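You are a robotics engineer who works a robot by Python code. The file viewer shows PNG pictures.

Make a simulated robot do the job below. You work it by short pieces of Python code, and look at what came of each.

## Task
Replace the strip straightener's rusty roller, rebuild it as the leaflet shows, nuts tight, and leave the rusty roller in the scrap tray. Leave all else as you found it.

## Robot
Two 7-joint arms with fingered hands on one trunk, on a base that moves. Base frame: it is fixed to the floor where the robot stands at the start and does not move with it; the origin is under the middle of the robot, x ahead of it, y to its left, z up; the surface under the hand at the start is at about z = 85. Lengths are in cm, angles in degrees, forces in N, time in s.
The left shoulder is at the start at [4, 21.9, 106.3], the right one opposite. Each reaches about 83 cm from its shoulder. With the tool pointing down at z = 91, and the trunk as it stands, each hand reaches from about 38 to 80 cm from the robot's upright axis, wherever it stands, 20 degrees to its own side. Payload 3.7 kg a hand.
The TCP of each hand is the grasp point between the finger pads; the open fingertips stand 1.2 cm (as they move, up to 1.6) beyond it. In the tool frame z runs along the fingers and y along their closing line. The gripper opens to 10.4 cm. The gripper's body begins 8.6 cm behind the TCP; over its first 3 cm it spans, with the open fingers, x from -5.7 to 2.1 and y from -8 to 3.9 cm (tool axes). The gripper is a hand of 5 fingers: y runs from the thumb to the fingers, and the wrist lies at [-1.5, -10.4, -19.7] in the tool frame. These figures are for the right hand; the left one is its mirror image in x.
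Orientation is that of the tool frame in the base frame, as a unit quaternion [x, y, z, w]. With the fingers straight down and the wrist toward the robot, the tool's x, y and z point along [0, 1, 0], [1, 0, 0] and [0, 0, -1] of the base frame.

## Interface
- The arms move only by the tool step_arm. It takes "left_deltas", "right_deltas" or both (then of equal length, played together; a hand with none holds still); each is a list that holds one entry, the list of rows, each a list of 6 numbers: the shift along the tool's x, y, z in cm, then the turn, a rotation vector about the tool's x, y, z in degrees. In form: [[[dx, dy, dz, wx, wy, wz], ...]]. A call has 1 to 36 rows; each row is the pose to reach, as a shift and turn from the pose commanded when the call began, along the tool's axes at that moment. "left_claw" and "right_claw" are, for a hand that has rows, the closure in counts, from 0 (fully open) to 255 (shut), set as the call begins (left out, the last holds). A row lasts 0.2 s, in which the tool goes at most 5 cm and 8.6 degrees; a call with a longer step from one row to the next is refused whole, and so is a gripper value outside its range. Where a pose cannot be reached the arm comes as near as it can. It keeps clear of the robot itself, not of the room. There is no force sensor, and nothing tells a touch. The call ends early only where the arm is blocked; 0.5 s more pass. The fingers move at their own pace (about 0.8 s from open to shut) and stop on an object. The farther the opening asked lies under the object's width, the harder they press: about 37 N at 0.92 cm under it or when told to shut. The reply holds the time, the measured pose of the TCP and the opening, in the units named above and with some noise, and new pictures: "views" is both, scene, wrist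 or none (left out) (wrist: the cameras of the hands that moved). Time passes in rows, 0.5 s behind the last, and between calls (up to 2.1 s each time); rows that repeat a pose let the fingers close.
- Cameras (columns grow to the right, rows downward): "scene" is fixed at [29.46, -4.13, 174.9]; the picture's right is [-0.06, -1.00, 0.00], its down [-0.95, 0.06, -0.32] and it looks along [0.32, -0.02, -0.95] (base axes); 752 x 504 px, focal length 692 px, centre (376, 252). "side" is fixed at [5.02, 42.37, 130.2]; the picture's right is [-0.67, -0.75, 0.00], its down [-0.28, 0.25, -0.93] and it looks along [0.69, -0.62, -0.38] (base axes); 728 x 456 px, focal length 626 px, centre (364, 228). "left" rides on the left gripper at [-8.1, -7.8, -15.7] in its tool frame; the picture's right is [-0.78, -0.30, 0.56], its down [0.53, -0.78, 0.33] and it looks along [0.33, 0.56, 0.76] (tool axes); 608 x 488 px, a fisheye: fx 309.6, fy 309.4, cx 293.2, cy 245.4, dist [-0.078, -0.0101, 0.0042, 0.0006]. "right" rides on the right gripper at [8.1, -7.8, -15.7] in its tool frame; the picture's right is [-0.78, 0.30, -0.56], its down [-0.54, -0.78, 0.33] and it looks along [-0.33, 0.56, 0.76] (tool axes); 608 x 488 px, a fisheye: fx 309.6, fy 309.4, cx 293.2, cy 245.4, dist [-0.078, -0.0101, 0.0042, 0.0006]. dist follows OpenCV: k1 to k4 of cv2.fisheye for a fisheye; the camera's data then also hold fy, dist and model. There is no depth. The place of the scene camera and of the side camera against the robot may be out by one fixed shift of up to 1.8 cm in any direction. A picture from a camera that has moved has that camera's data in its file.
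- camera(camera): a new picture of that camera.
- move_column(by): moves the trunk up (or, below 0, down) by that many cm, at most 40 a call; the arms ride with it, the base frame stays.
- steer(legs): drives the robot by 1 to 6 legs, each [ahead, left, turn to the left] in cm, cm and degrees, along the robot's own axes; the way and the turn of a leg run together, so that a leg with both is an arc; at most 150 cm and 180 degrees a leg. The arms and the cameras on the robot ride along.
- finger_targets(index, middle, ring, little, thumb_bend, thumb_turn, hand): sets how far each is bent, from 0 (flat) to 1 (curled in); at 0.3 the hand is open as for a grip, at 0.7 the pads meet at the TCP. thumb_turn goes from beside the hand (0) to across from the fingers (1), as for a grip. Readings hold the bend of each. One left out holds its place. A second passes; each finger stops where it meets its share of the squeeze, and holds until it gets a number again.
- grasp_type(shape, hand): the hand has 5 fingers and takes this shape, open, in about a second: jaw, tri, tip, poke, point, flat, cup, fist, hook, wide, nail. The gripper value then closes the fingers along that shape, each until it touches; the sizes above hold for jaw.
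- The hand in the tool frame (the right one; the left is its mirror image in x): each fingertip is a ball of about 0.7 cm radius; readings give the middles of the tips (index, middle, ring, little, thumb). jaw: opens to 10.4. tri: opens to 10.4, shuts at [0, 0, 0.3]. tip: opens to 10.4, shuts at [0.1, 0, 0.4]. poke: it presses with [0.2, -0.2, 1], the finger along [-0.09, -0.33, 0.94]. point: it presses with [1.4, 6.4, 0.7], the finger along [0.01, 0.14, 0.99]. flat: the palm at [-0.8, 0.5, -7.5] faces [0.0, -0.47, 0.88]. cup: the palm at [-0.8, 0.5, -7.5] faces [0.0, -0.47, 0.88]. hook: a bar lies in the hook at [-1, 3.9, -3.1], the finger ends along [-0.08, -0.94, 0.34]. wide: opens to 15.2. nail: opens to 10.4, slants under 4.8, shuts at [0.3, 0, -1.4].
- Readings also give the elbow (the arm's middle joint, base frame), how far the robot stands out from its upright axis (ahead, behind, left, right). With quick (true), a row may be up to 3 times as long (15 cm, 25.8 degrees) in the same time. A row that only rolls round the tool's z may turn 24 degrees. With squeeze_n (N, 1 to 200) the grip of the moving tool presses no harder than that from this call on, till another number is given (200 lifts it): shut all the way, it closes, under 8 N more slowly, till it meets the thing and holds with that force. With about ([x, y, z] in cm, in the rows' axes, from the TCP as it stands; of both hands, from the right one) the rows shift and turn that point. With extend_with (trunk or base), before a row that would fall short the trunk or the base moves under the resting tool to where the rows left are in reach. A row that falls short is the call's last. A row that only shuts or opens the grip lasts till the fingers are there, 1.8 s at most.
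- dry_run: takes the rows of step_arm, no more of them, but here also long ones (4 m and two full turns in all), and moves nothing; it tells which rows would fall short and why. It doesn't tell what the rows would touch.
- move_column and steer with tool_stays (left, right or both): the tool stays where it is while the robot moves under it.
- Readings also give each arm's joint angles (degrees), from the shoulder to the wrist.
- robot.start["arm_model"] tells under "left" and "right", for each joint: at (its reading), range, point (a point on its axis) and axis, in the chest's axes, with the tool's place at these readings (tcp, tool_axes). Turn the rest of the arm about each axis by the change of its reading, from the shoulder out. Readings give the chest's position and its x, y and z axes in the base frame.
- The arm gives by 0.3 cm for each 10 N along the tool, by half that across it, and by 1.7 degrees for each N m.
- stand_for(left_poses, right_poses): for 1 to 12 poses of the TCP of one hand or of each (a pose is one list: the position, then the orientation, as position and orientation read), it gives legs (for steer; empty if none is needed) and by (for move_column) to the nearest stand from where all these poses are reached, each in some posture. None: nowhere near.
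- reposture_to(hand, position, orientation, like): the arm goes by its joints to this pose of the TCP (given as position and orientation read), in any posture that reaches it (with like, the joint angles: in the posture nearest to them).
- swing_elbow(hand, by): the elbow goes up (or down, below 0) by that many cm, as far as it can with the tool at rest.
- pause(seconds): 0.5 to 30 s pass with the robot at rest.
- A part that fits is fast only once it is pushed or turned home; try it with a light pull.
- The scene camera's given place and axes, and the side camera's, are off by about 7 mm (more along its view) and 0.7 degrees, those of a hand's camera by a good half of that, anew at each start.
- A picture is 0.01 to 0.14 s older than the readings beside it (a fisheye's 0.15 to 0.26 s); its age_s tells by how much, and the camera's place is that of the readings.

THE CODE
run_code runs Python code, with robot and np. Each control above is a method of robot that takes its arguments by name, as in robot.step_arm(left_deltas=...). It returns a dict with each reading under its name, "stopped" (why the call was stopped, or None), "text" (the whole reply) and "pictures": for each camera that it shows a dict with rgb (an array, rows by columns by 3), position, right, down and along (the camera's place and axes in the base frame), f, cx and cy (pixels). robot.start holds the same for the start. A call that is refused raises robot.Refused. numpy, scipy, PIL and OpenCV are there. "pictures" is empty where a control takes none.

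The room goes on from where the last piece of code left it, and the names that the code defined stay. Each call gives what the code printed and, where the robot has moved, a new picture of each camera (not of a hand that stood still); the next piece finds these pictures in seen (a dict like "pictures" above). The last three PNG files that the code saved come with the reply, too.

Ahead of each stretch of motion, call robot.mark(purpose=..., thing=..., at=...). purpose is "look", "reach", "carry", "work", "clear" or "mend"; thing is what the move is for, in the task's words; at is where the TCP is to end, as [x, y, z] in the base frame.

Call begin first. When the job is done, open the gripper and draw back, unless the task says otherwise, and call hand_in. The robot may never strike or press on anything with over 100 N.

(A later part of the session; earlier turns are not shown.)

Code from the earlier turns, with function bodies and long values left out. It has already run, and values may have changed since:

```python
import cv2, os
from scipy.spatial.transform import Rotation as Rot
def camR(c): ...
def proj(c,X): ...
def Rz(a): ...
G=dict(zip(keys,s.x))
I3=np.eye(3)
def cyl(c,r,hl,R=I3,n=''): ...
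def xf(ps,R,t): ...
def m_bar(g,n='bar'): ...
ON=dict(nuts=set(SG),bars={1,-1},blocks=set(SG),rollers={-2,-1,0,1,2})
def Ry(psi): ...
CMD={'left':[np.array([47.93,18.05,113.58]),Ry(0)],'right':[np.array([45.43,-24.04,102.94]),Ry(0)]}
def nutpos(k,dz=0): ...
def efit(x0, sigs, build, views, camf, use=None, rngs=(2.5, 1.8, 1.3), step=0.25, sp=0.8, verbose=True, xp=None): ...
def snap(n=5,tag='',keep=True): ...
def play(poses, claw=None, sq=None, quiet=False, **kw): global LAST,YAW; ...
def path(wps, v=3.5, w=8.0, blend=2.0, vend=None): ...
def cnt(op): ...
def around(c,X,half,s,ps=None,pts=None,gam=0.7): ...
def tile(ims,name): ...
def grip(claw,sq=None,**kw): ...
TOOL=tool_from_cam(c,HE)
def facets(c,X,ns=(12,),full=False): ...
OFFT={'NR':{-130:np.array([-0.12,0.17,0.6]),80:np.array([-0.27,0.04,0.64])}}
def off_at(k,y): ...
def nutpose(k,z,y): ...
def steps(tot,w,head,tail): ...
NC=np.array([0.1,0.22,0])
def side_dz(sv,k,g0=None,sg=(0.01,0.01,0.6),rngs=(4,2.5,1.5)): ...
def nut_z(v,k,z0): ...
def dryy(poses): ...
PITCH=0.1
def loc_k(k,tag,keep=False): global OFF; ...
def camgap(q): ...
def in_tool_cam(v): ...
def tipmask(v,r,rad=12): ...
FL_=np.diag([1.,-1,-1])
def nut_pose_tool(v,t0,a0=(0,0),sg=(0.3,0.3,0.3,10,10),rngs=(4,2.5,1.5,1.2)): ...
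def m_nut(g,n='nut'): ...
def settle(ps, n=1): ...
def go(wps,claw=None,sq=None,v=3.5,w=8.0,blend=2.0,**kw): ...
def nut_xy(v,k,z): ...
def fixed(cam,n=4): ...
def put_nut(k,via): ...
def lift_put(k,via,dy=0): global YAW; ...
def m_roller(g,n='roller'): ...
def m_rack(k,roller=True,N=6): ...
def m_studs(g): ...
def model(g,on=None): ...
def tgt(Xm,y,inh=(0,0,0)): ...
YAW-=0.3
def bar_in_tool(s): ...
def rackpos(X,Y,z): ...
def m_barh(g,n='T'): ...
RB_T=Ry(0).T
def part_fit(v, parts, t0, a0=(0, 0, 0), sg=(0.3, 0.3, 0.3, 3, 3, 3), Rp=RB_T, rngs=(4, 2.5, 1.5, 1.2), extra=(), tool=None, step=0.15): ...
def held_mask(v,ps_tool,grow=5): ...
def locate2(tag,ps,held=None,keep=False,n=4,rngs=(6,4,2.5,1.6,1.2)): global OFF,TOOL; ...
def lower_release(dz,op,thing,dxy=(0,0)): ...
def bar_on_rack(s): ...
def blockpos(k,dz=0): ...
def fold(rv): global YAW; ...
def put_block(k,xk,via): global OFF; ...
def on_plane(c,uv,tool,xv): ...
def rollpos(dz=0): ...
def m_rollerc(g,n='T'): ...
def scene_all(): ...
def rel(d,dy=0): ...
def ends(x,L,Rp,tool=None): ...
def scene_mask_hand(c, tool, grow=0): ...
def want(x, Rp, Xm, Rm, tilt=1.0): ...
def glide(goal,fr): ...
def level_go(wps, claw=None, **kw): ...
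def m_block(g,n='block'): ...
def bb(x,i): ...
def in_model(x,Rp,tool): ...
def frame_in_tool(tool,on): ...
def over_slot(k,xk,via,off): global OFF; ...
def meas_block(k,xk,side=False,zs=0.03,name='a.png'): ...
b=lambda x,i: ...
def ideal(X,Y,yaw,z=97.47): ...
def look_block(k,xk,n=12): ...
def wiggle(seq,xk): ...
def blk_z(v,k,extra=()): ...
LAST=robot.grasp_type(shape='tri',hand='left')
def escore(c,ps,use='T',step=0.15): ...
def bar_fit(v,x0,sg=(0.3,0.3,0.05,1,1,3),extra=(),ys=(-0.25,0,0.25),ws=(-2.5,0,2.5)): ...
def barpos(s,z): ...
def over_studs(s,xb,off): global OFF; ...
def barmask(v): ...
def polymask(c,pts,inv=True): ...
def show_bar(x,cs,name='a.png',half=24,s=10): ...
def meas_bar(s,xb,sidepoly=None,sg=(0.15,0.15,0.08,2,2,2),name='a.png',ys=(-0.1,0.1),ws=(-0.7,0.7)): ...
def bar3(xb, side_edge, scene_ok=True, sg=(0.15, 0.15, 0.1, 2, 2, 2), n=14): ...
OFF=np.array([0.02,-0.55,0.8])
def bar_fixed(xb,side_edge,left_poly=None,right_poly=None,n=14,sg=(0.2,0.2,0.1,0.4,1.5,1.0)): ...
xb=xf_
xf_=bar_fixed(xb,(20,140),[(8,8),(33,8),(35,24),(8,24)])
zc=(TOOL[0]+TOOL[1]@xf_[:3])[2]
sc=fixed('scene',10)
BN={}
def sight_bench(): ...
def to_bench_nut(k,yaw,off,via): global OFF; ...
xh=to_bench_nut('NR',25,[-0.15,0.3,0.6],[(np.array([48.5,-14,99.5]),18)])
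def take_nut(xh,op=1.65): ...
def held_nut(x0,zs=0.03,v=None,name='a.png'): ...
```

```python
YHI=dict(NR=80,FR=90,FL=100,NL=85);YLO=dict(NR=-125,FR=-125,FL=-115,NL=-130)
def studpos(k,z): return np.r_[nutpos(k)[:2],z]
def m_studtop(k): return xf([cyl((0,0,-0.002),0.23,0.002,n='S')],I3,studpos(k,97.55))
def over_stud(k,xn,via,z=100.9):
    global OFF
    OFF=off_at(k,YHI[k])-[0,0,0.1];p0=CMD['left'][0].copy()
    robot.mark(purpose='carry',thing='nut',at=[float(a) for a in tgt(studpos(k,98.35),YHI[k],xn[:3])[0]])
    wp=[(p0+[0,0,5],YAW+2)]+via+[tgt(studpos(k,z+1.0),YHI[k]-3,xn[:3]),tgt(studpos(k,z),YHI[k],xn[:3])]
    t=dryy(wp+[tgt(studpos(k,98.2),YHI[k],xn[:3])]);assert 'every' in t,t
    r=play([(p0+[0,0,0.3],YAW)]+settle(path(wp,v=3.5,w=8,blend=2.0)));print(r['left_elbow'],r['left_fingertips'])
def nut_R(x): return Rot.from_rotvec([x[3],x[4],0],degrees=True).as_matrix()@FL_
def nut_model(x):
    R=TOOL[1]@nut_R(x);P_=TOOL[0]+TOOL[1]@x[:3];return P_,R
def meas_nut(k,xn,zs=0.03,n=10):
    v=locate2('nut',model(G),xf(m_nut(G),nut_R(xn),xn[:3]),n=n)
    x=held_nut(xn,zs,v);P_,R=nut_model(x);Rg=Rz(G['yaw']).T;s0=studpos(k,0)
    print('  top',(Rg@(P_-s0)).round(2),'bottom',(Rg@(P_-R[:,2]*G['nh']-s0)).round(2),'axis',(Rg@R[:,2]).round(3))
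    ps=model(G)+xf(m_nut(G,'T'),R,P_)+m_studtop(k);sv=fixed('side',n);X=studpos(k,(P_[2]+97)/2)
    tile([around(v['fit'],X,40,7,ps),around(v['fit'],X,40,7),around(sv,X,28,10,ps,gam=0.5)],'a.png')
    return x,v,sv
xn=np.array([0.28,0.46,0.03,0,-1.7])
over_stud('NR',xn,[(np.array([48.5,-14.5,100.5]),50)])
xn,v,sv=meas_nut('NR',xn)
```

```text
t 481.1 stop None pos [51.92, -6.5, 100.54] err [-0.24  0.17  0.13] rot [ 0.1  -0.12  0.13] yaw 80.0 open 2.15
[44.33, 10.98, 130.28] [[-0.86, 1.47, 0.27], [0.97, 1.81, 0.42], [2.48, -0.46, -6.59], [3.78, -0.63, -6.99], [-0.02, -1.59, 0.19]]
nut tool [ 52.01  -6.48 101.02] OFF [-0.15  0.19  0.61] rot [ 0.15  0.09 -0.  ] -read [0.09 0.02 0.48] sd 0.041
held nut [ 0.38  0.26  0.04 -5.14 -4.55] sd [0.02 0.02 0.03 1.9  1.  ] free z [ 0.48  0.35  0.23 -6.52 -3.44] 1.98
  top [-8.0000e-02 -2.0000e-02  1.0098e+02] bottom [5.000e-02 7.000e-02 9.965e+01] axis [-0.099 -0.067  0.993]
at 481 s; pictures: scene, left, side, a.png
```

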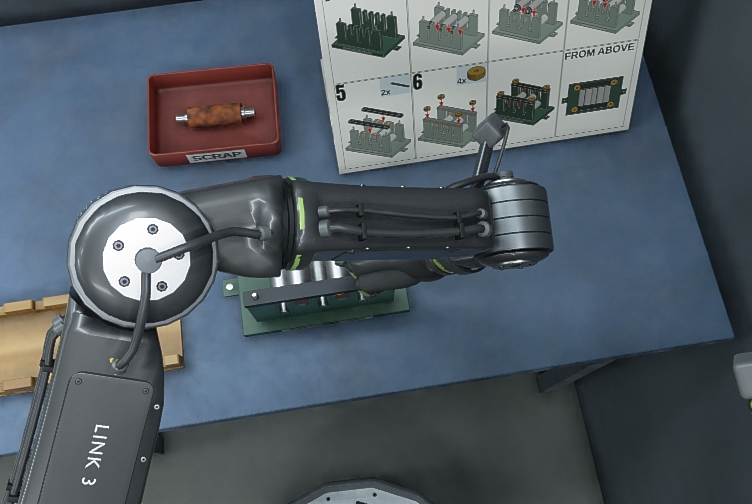

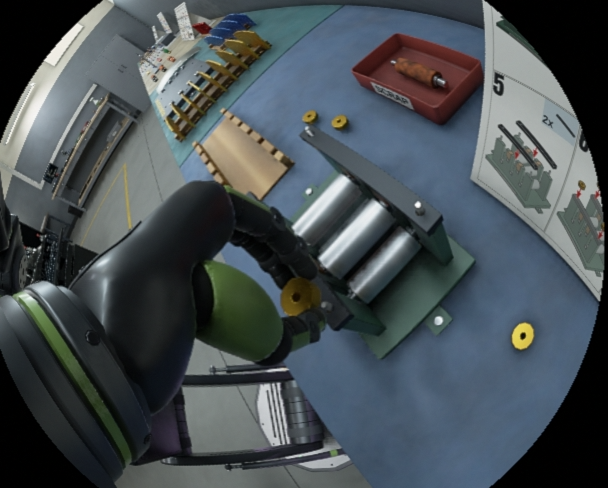

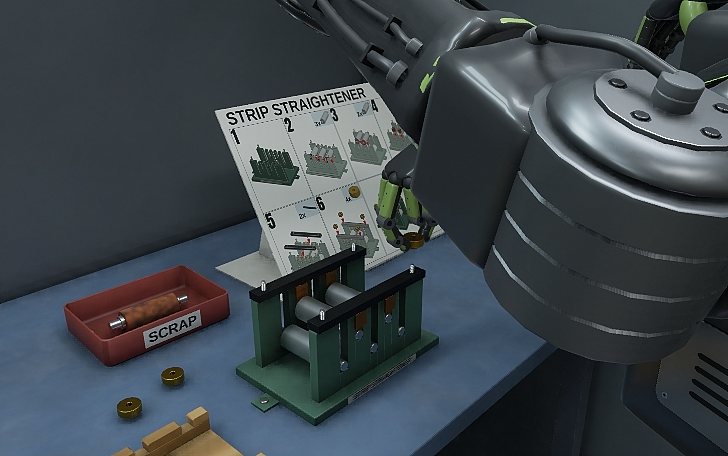

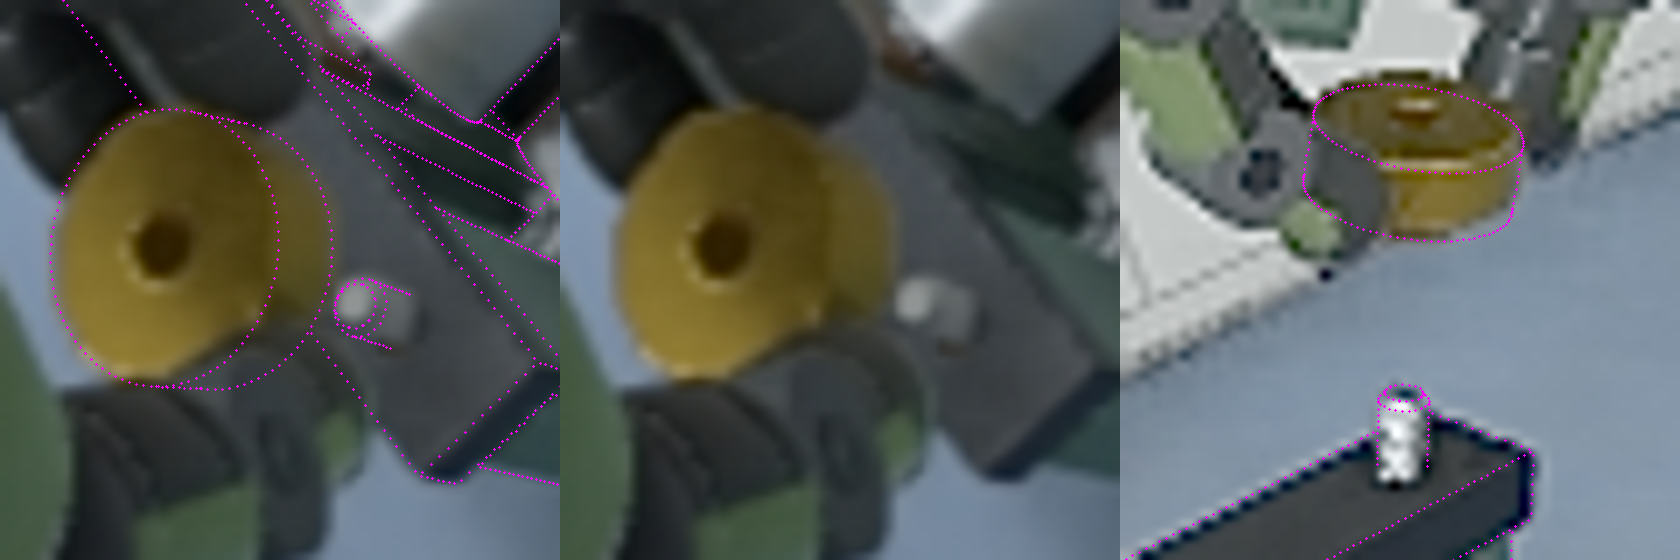

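```python
def m_nuth(): return m_nut(G,'T')+[cyl((0,0,-0.005),0.3,0.005,n='T')]
def nut2(k,x0,v,sv,smask=None,sg=(0.3,0.3,0.2,6,6),name='a.png',rngs=(2.5,1.8,1.2,1.0)):
    c=in_tool_cam(v);c['mask']=tipmask(v,v['r']);q=dict(sv);q['position']=(sv['position']-TOOL[0])@TOOL[1];q['right'],q['down'],q['along']=(TOOL[1].T@camR(sv)).T
    m=np.zeros(np.asarray(sv['rgb']).shape[:2],np.uint8);tp=np.array(v['r']['left_fingertips'])[[0,1,4]]+[0.1,0.15,0];d=np.linalg.norm(x0[:3]-q['position'])
    for t in tp:
        if np.linalg.norm(t-q['position'])<d-0.2:
            for dz in(0.1,-0.4,-0.9): u=proj(q,t+[0,np.sign(t[1])*max(0,-dz)*0.6,dz])[0];cv2.circle(m,(int(round(u[0])),int(round(u[1]))),int(0.85*q['f']/d),1,-1)
    q['mask']=m>0 if smask is None else (m>0)|smask
    cs=[c,q];b=lambda x,i:xf(m_nuth(),nut_R(x),x[:3])
    x,s=efit(x0,sg,b,cs,lambda x,i:cs[i],rngs=rngs,step=0.06,verbose=False,sp=0.6)
    P_,R=nut_model(x);Rg=Rz(G['yaw']).T;s0=studpos(k,0);bot=Rg@(P_-R[:,2]*G['nh']-s0)
    print('nut',x.round(2),'sd',s.round(2),'top',(Rg@(P_-s0)).round(2).tolist(),'bottom',bot.round(2).tolist(),'axis',(Rg@R[:,2]).round(3))
    ps=model(G)+xf(m_nuth(),R,P_)+m_studtop(k);X=studpos(k,(P_[2]+97.5)/2);s2=dict(sv);s2['rgb']=np.asarray(sv['rgb'],float)*(1-0.3*q['mask'][...,None])
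    tile([around(v['fit'],X,35,8,ps),around(s2,X,20,14,ps,gam=0.5),around(sv,X,20,14,gam=0.5)],name)
    return x
x2=nut2('NR',xn,v,sv)
x2b=nut2('NR',np.array([0.3,0.25,-0.05,-2,-2]),v,sv,name='b.png')
```

```text
nut [ 0.3   0.22 -0.07 -1.84 -2.82] sd [0.01 0.01 0.01 0.71 0.47] top [-0.02, -0.08, 101.09] bottom [0.05, -0.05, 99.74] axis [-0.055 -0.02   0.998]
nut [ 0.3   0.22 -0.07 -1.69 -2.75] sd [0.01 0.01 0.01 0.71 0.47] top [-0.02, -0.08, 101.09] bottom [0.05, -0.06, 99.74] axis [-0.053 -0.018  0.998]
at 481 s; pictures: a.png, b.png
```

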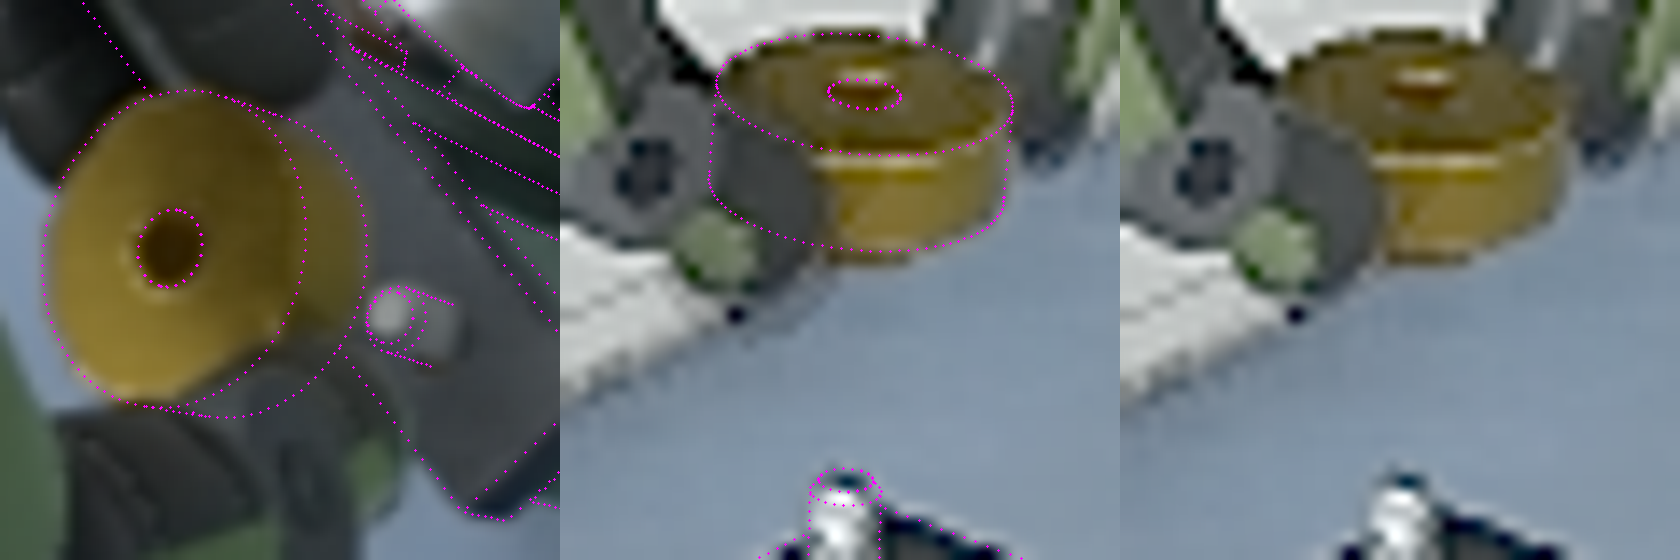

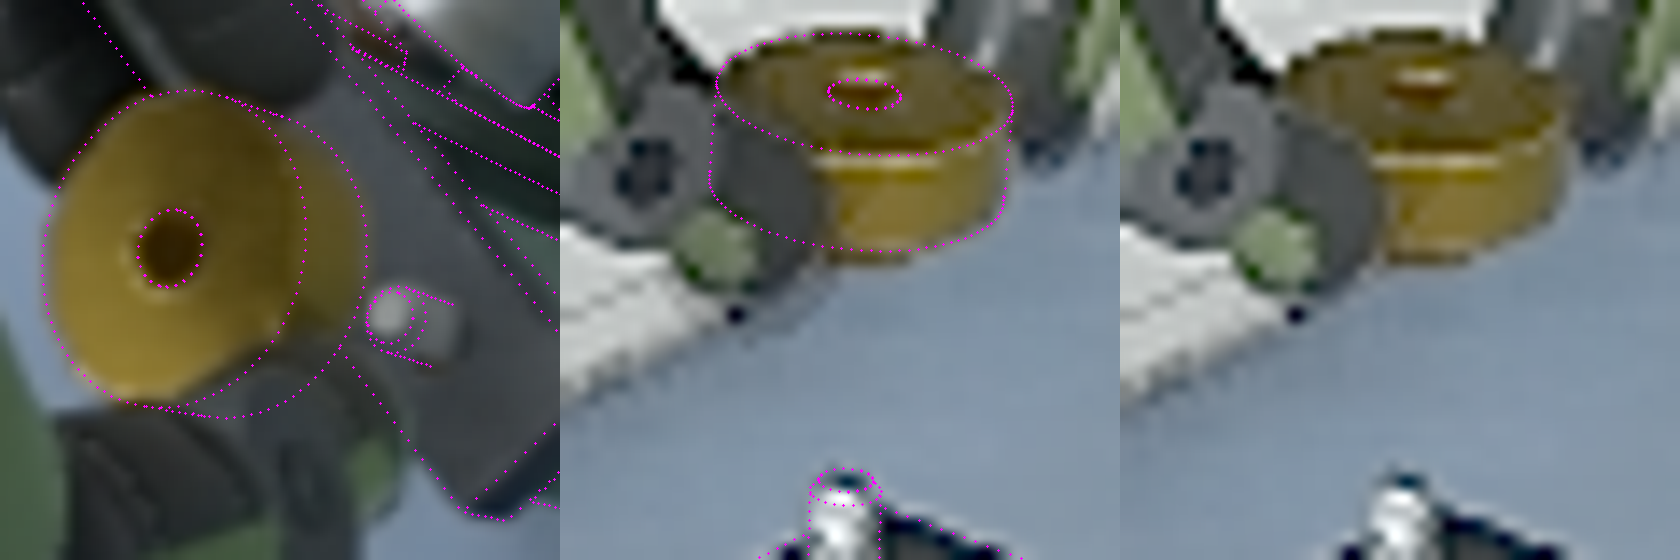

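```python
def nut_goal(k,x,z,tilt=1.0,dxy=(0,0)):
    P_,R=nut_model(x);rv=np.cross(R[:,2],[0,0,1])*tilt;dR=Rot.from_rotvec(rv).as_matrix()
    bot=P_-R[:,2]*G['nh'];want_=studpos(k,z-G['nh'])+Rz(G['yaw'])@np.r_[dxy,0];pt=want_-dR@(bot-TOOL[0])
    return (CMD['left'][0]+pt-TOOL[0],YAW,dR@CMD['left'][1])
def see_nut(k,x,n=10,name='a.png',sg=(0.2,0.2,0.15,4,4)):
    v=locate2('nut',model(G),xf(m_nut(G),nut_R(x),x[:3]),n=n);sv=fixed('side',n);return nut2(k,x,v,sv,sg=sg,name=name),v,sv
xn=x2
goal=nut_goal('NR',xn,99.1,0.9);print(goal[0]-CMD['left'][0])
r=play(glide(goal,(0.25,0.6,0.87,0.98,1.0)))
xn,v,sv=see_nut('NR',xn)
```

```text
[ 9.04697330e-04  7.85628568e-02 -1.99196690e+00]
t 482.3 stop None pos [52.0, -6.43, 98.47] err [-0.16  0.16  0.05] rot [ 0.38 -0.31  0.01] yaw 80.0 open 2.14
nut tool [52.06 -6.43 99.11] OFF [-0.1   0.16  0.69] rot [ 0.5  -0.17 -0.11] -read [0.06 0.   0.64] sd 0.038
nut [ 0.33  0.25 -0.03 -0.58 -2.05] sd [0.01 0.01 0.01 0.69 0.44] top [0.01, 0.0, 99.15] bottom [0.0, -0.01, 97.81] axis [0.008 0.01  1.   ]
at 482 s; pictures: scene, left, side, a.png
```

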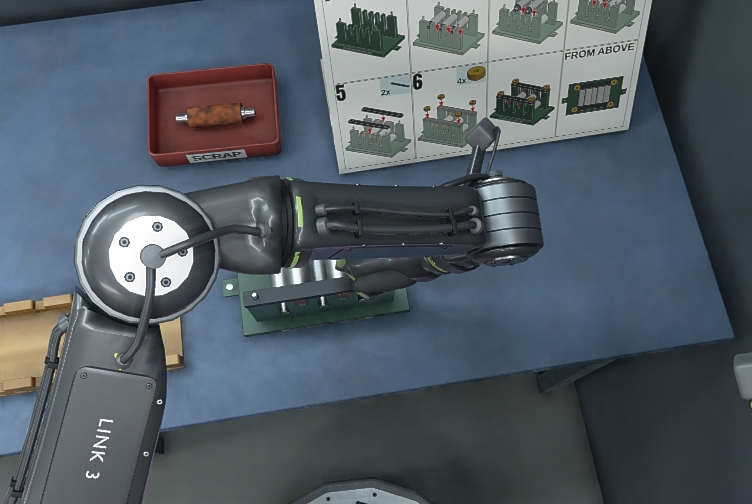

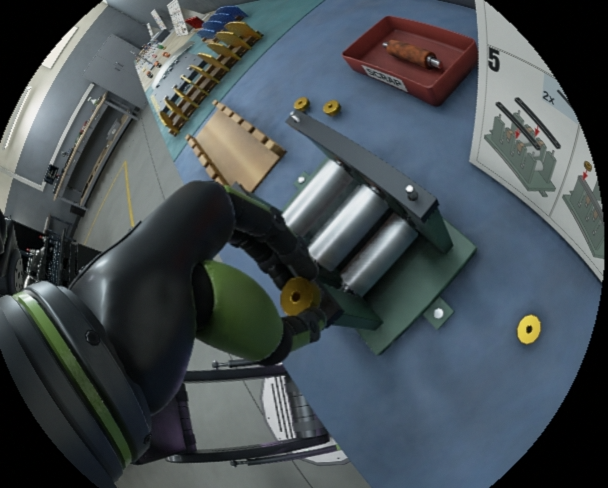

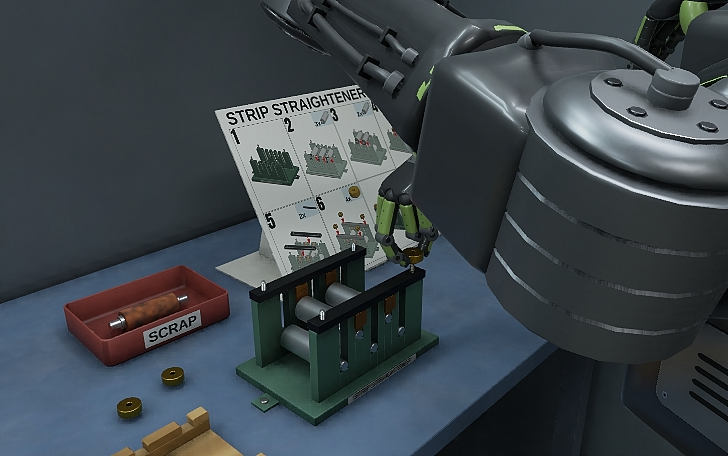

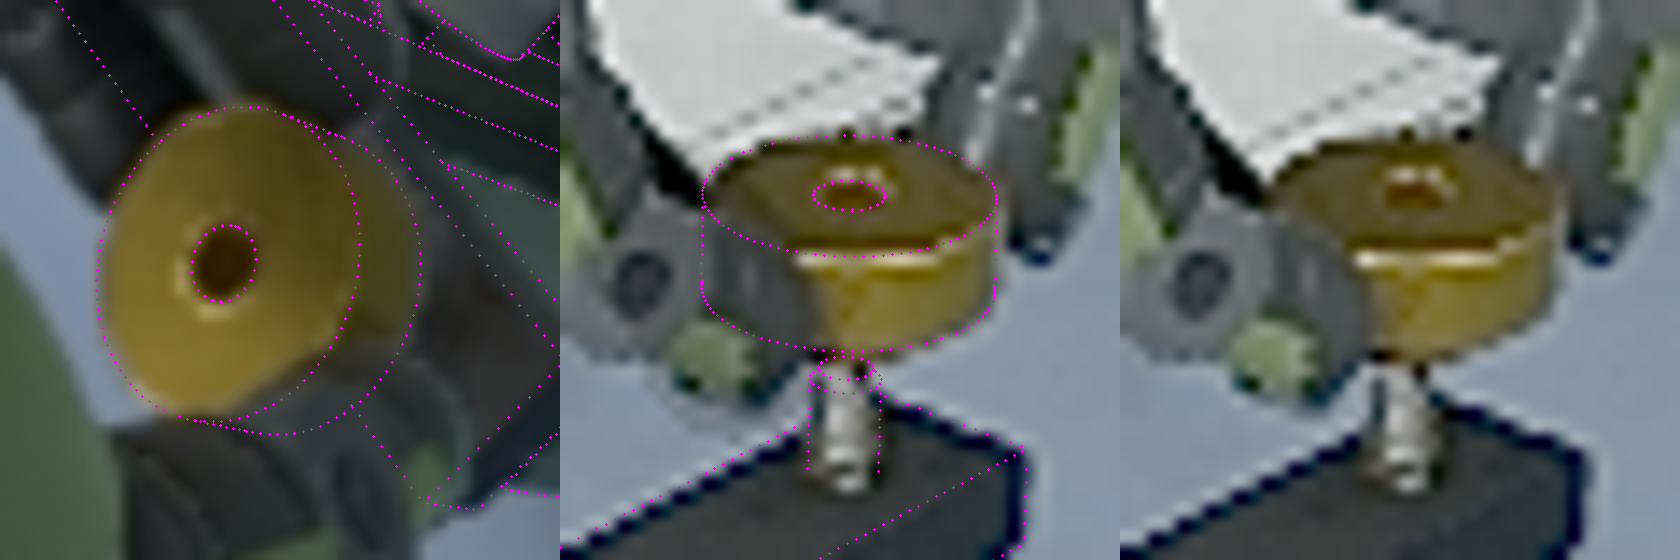

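```python
def sink(dz,dxy=(0,0),fr=(0.15,0.35,0.55,0.75,0.9,0.98,1.0)):
    p0,R=CMD['left'][0].copy(),CMD['left'][1].copy();d=Rz(G['yaw'])@np.r_[dxy,0]
    return play([(p0+d*min(1,f*3)-[0,0,dz*f],YAW,R) for f in fr])
r=sink(0.9)
xn,v,sv=see_nut('NR',xn)
```

```text
t 483.8 stop None pos [52.09, -6.56, 98.06] err [-0.07  0.03  0.54] rot [ 0.25 -0.53  0.02] yaw 80.0 open 2.0
nut tool [52.1  -6.52 98.65] OFF [-0.06  0.07  1.13] rot [ 0.68 -0.5  -0.04] -read [0.01 0.04 0.59] sd 0.042
nut [ 0.33  0.18 -0.22 -1.71 -2.54] sd [0.01 0.01 0.01 0.71 0.47] top [0.04, -0.16, 98.87] bottom [0.05, -0.14, 97.53] axis [-0.011 -0.009  1.   ]
at 484 s; pictures: scene, left, side, a.png
```

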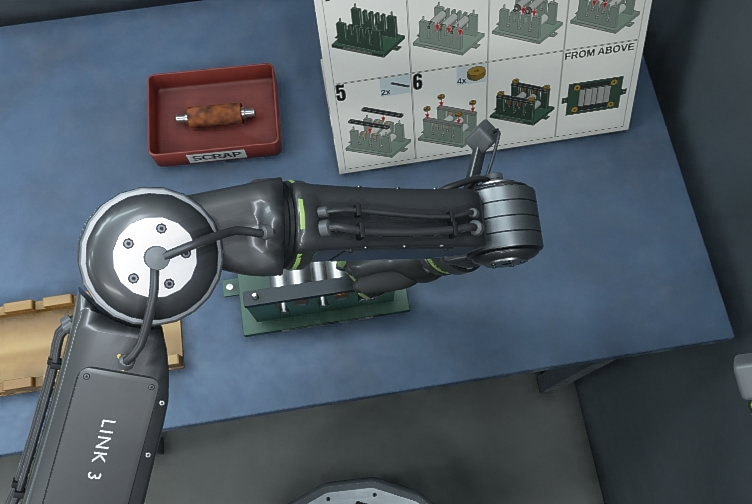

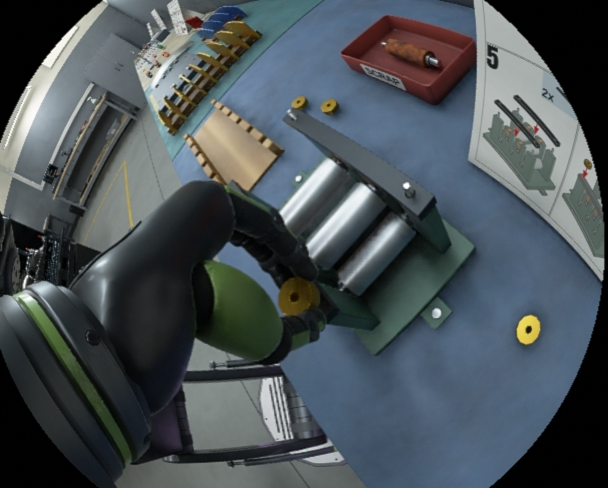

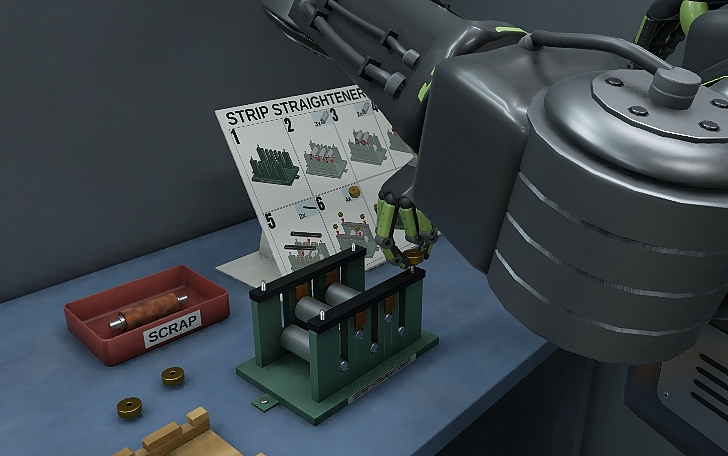

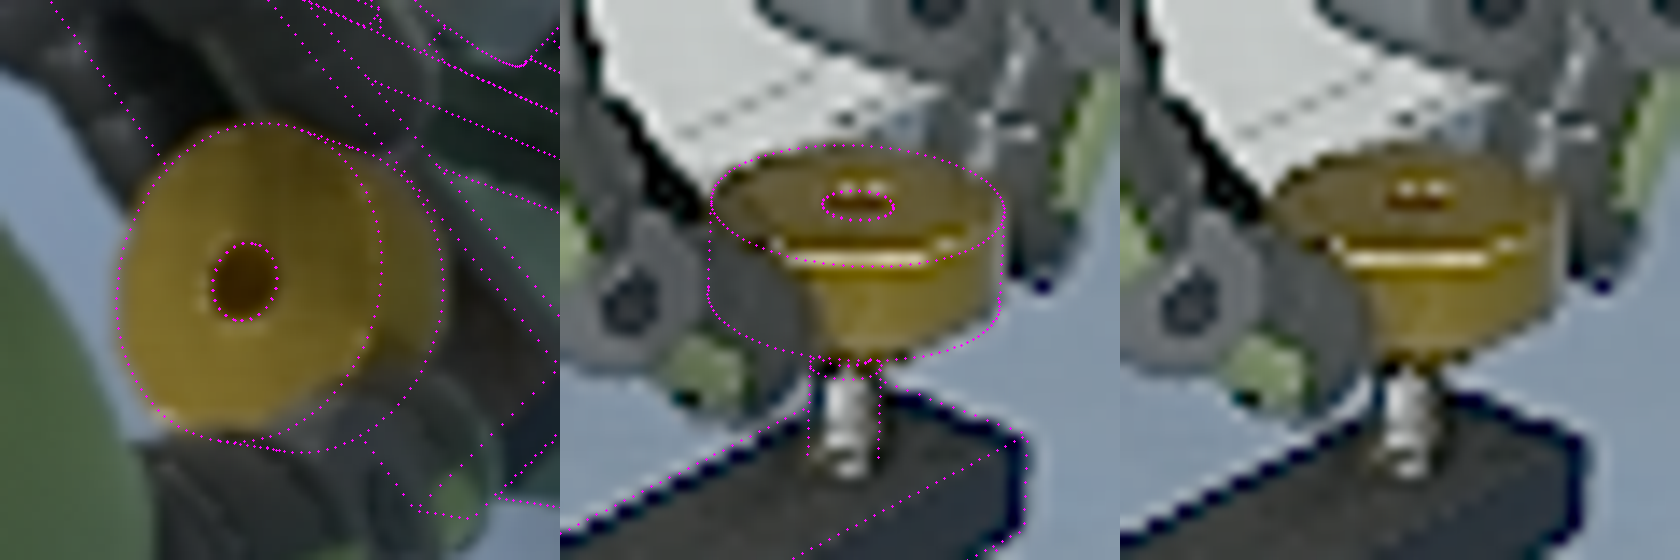

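```python
robot.mark(purpose='mend',thing='nut',at=[float(a) for a in CMD['left'][0]])
r=wiggle([(0,0,0.45,0),(-0.01,0.04,0.62,0),(-0.02,0.07,0.66,0),(-0.02,0.07,0.665,0)],xn)
xn,v,sv=see_nut('NR',xn,n=14)
```

```text
t 484.7 stop None pos [52.12, -6.43, 98.21] err [-0.01  0.09  0.03] rot [ 0.49 -0.44  0.12] yaw 80.0 open 1.96
nut tool [51.99 -6.4  98.77] OFF [-0.14  0.13  0.59] rot [ 0.59 -0.27 -0.12] -read [-0.13  0.03  0.56] sd 0.039
nut [ 0.28  0.2  -0.13 -1.05 -1.66] sd [0.01 0.01 0.01 0.66 0.47] top [-0.01, -0.02, 98.91] bottom [-0.03, -0.02, 97.57] axis [ 0.011 -0.001  1.   ]
at 485 s; pictures: scene, side, a.png
```

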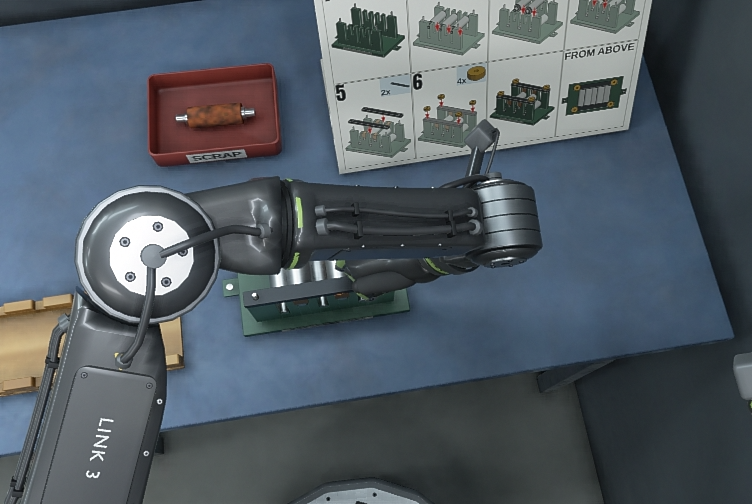

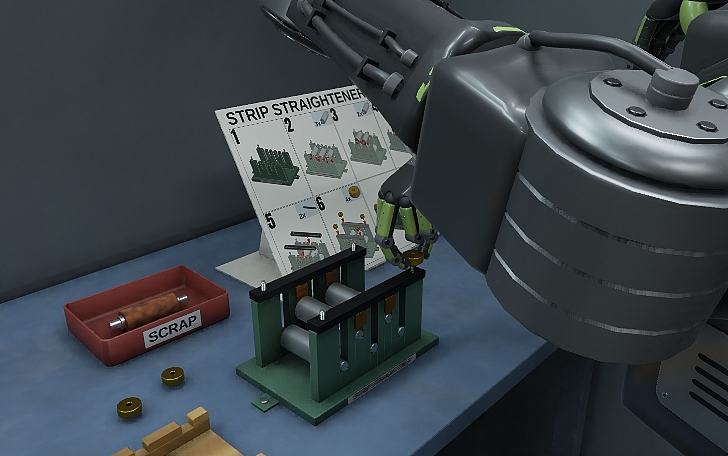

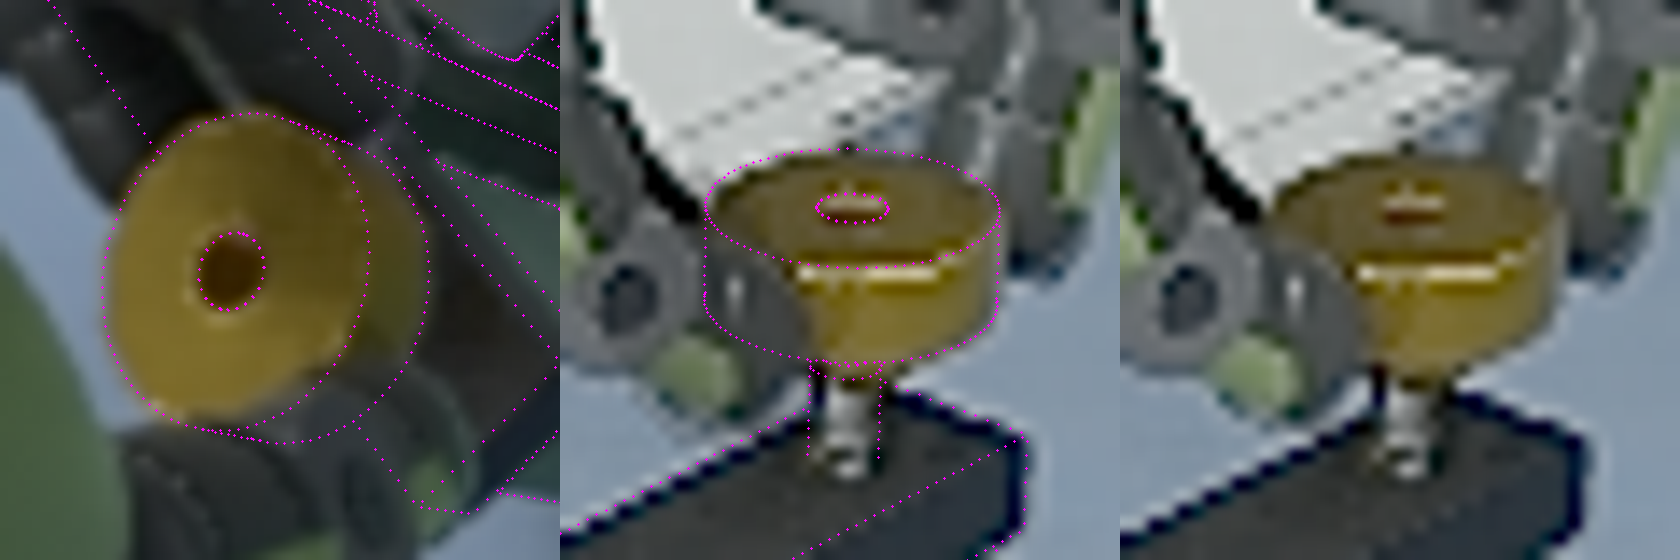

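```python
def twist(k,x,seq):
    # seq rows: (dX,dY,dz,dyaw) of the nut's centre, turning about the upright through it
    p0,R0c=CMD['left'][0].copy(),CMD['left'][1].copy();y0=YAW;a=x[:3]+nut_R(x)@np.array([0,0,-0.9]);c0=p0+R0c@a;out=[]
    for dX,dY,dz,w in seq:
        R=Rz(w)@R0c;c=c0+Rz(G['yaw'])@np.array([dX,dY,dz]);out.append((c-R@a,y0+w,R))
    return out
robot.mark(purpose='work',thing='nut',at=[float(a) for a in CMD['left'][0]-[0,0,0.5]])
r=play(twist('NR',xn,[(0.02,0.05,-0.02,0),(0.03,0.08,-0.1,-1),(0.03,0.09,-0.18,-4),(0.03,0.1,-0.25,-9),(0.03,0.1,-0.3,-15),(0.03,0.1,-0.33,-19),(0.03,0.1,-0.33,-20),(0.03,0.1,-0.33,-20.05)]))
xn,v,sv=see_nut('NR',xn,n=12)
```

```text
t 486.4 stop None pos [51.93, -6.43, 97.92] err [-0.12  0.06  0.07] rot [ 0.3  -0.01  0.36] yaw 60.0 open 2.01
nut tool [51.94 -6.41 98.48] OFF [-0.11  0.08  0.62] rot [0.55 0.38 0.6 ] -read [0.01 0.02 0.56] sd 0.044
nut [ 0.32  0.21 -0.1  -2.4  -3.74] sd [0.   0.01 0.01 0.69 0.42] top [0.02, 0.06, 98.59] bottom [0.04, 0.07, 97.24] axis [-0.019 -0.006  1.   ]
at 486 s; pictures: scene, left, side, a.png
```

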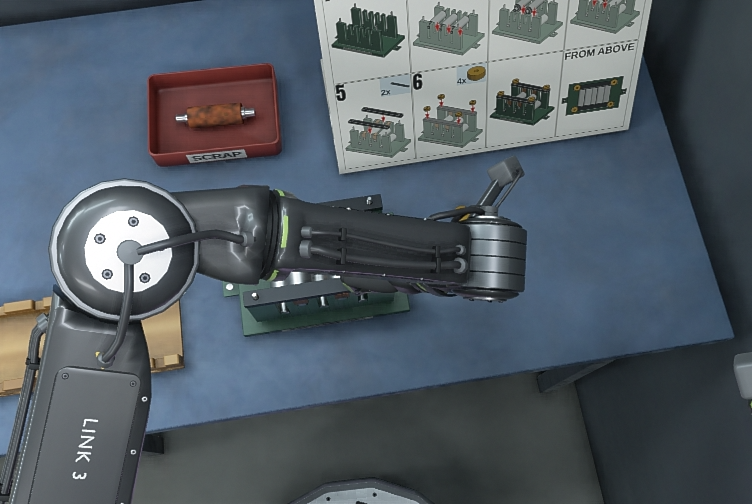

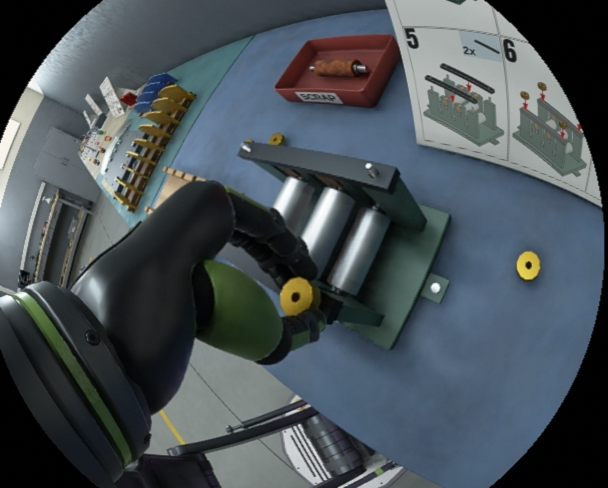

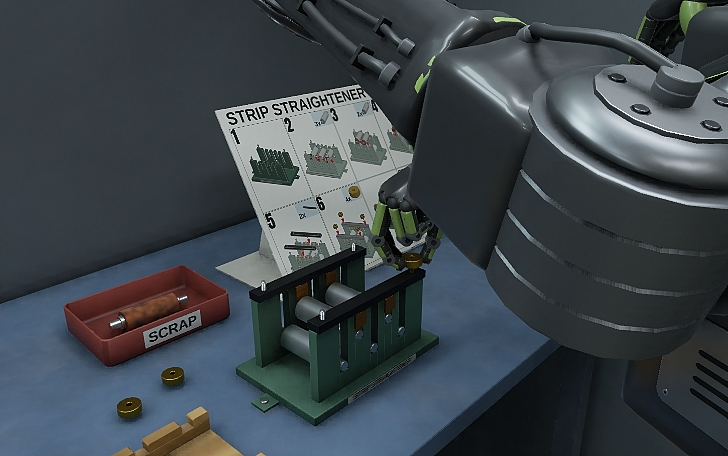

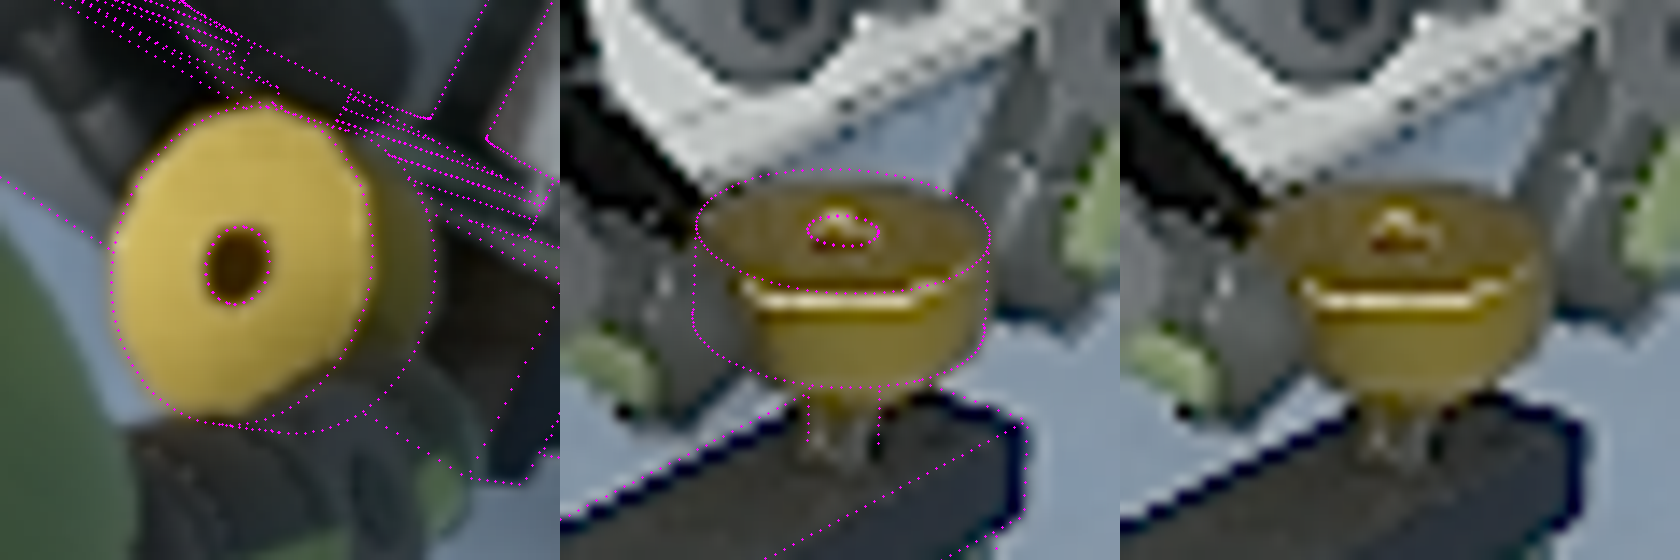

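```python
def first_stroke(k,x,zn,y1,dxy=(0,0),load=0.13,w=8.3):
    d=YAW-y1;ss=steps(d,w,(2,5),(5,2,0.3));down=zn-98.35+load
    seq=[(dxy[0]*s,dxy[1]*s,-down*min(1,(i+1)/5)-PITCH*d*s/360,-d*s) for i,s in enumerate(ss)]
    r=play(twist(k,x,seq));return d
TIN={};TIN['NR']=first_stroke('NR',xn,98.57,-120,(0.02,-0.06))
v=loc_k('NR','end');z=nut_z(v,'NR',98.3);print('nut z',round(z,3),'in tool',((studpos('NR',z)-TOOL[0])@TOOL[1]).round(2),camgap(LAST['left_joint angles']),LAST['left_fingertips'],facets(v['fit'],studpos('NR',z)))
tile([around(v['fit'],studpos('NR',z),40,7.5,xf(m_nuth(),I3,studpos('NR',z))),around(v['fit'],studpos('NR',z),40,7.5)],'a.png')
```

```text
t 491.8 stop None pos [51.52, -5.8, 97.63] err [-0.27  0.07  0.18] rot [ 0.04 -0.08 -0.05] yaw -120.0 open 2.01
end tool [51.68 -5.77 98.17] OFF [-0.11  0.1   0.72] rot [ 0.05  0.5  -0.  ] -read [0.16 0.03 0.54] sd 0.033
nut z 98.387 in tool [ 0.26  0.27 -0.22] 9.4 [[-0.87, 1.5, 0.32], [0.79, 1.77, 0.41], [2.48, -0.46, -6.59], [3.78, -0.63, -6.99], [0.04, -1.5, 0.22]] [(12, 0.0126, 7.4)]
at 492 s; pictures: scene, left, side, a.png
```

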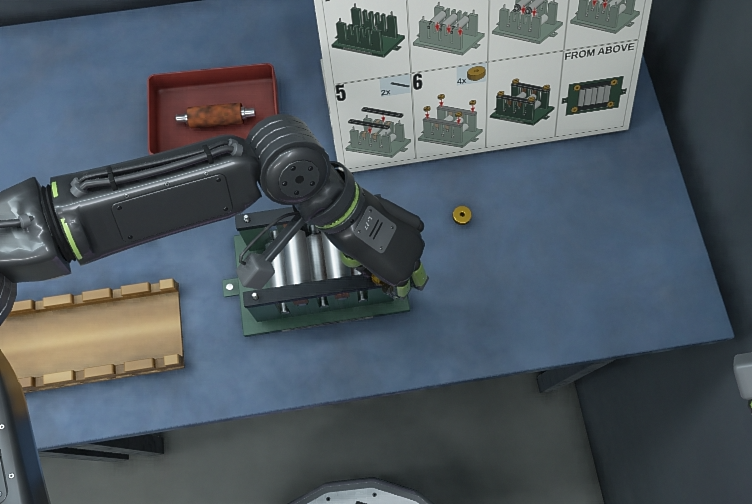

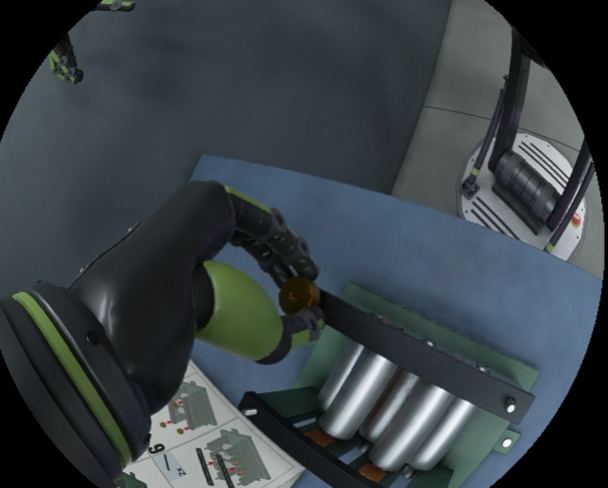

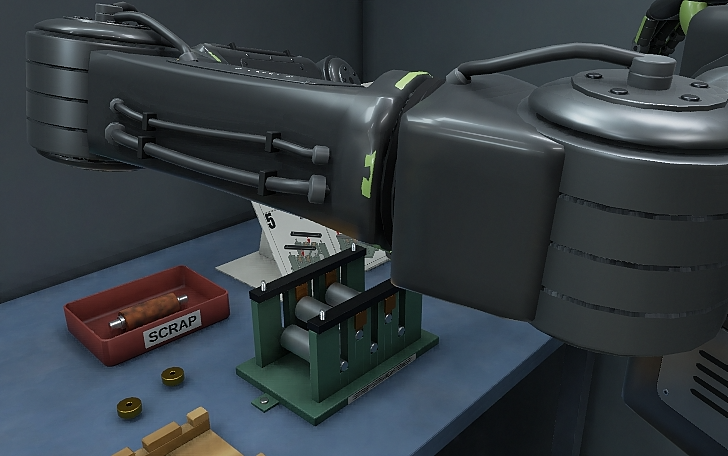

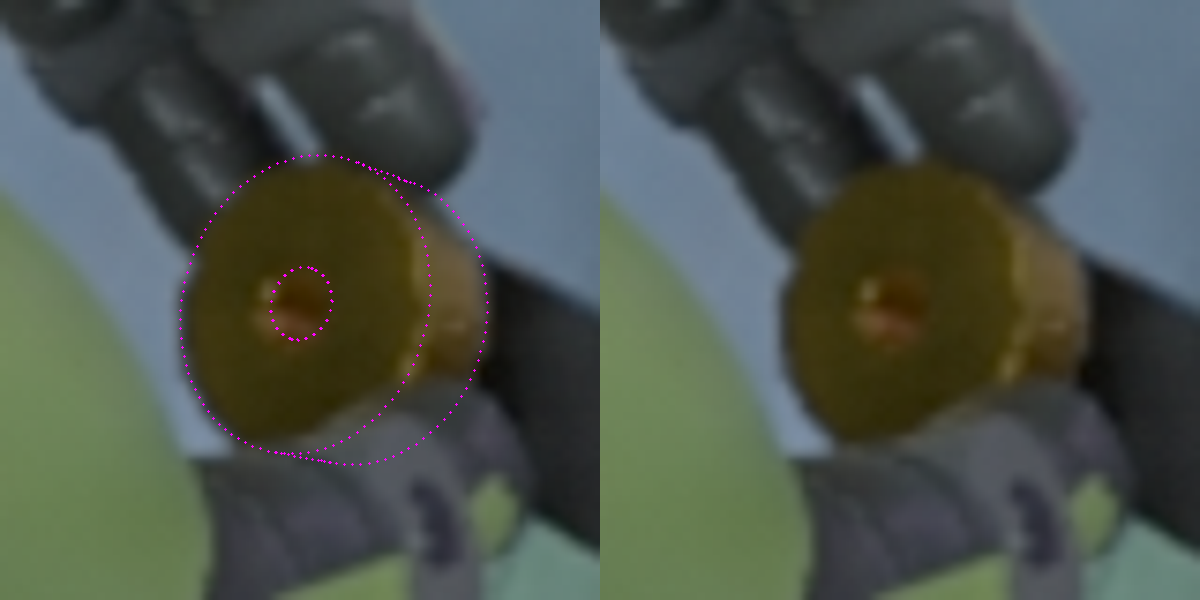

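```python
NC=np.array([0.18,0.22,0.])
def rewind_on(k,z,y1,w=22,lift=0.25):
    y0=YAW;T=Rot.from_matrix(Ry(y0).T@CMD['left'][1]).as_rotvec();p0=CMD['left'][0].copy();e0=p0-nutpose(k,z,y0)[0]
    ss=steps(abs(y1-y0),w,(0.05,3,7,15) if np.linalg.norm(T)>1e-3 else (0.05,3,12),(13,5,1,0.1));out=[]
    for i,s in enumerate(ss):
        l=0 if i==0 else lift*min(1,np.sin(np.pi*s)*2.5);y=y0+(y1-y0)*s;f=max(0,1-i/2)
        out.append((nutpose(k,z+l,y)[0]+e0*max(0,1-i/3),y,Ry(y)@Rot.from_rotvec(T*f).as_matrix()))
    return out
def look_open(k,zn,side=True):
    v=loc_k(k,'open');z=nut_z(v,k,zn);zs=None;ims=[]
    if side:
        sv=fixed('side',8);zs=side_dz(sv,k,g0=studpos(k,zn),rngs=(2.5,1.5,1.2))[2];ims=[around(sv,studpos(k,zn-0.5),20,15,xf(m_nuth(),I3,studpos(k,zs)),gam=0.5)]
    e=nut_xy(v,k,zs or z)-studpos(k,zs or z);f=facets(v['fit'],studpos(k,zs or z)+e)[0]
    OFFT[k][YHI[k]]=0.5*off_at(k,YHI[k])+0.5*(OFF-np.r_[e[:2],0])
    print('  open: z hand',round(z,3),'side',None if zs is None else round(zs,3),'e',e[:2].round(2),'facet',f,'elbow',LAST['left_elbow'])
    tile([around(v['fit'],studpos(k,z),40,7.5,xf(m_nuth(),I3,studpos(k,zs or z)+e))]+ims,'a.png')
    return z,zs,f
r=play(rewind_on('NR',98.28,80),cnt(4.0))
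z,zs,f=look_open('NR',98.32)
```

```text
Traceback (most recent call last):
  File "code140", line 18, in <module>
    r=play(rewind_on('NR',98.28,80),cnt(4.0))
  File "code14", line 36, in play
    r=robot.step_arm(left_deltas=[rows_of('left',PR)],**kw)
Refused: row 4 steps farther than a row can; nothing moved
at 492 s; pictures: scene, side
```

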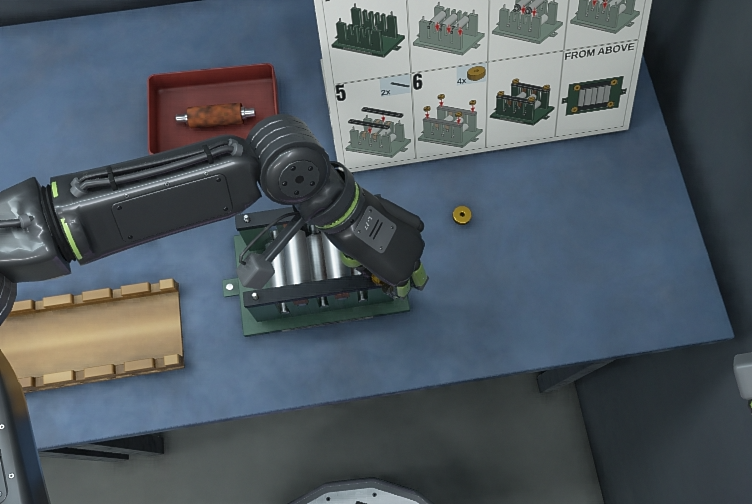

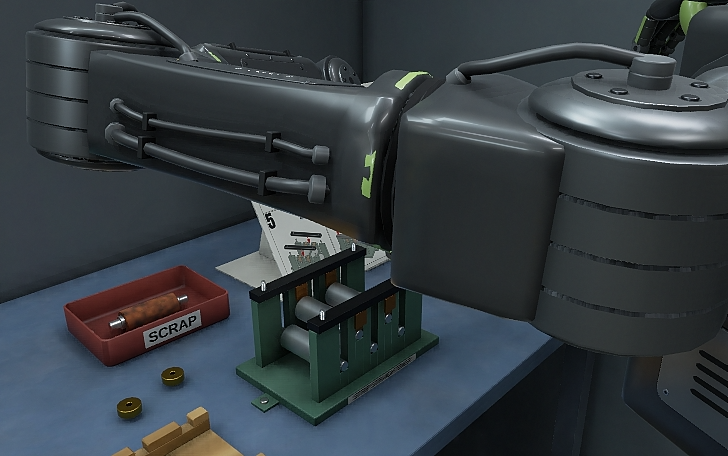

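```python
ps=rewind_on('NR',98.28,80)
r=play(ps[:3],cnt(4.0),quiet=True);r=play([(p,y) for p,y,R in ps[3:]])
z,zs,f=look_open('NR',98.32)
```

```text
Traceback (most recent call last):
  File "code141", line 2, in <module>
    r=play(ps[:3],cnt(4.0),quiet=True);r=play([(p,y) for p,y,R in ps[3:]])
                                         ~~~~^^^^^^^^^^^^^^^^^^^^^^^^^^^^^
  File "code14", line 36, in play
    r=robot.step_arm(left_deltas=[rows_of('left',PR)],**kw)
Refused: row 1 steps farther than a row can; nothing moved
at 494 s; pictures: scene, left, side
```

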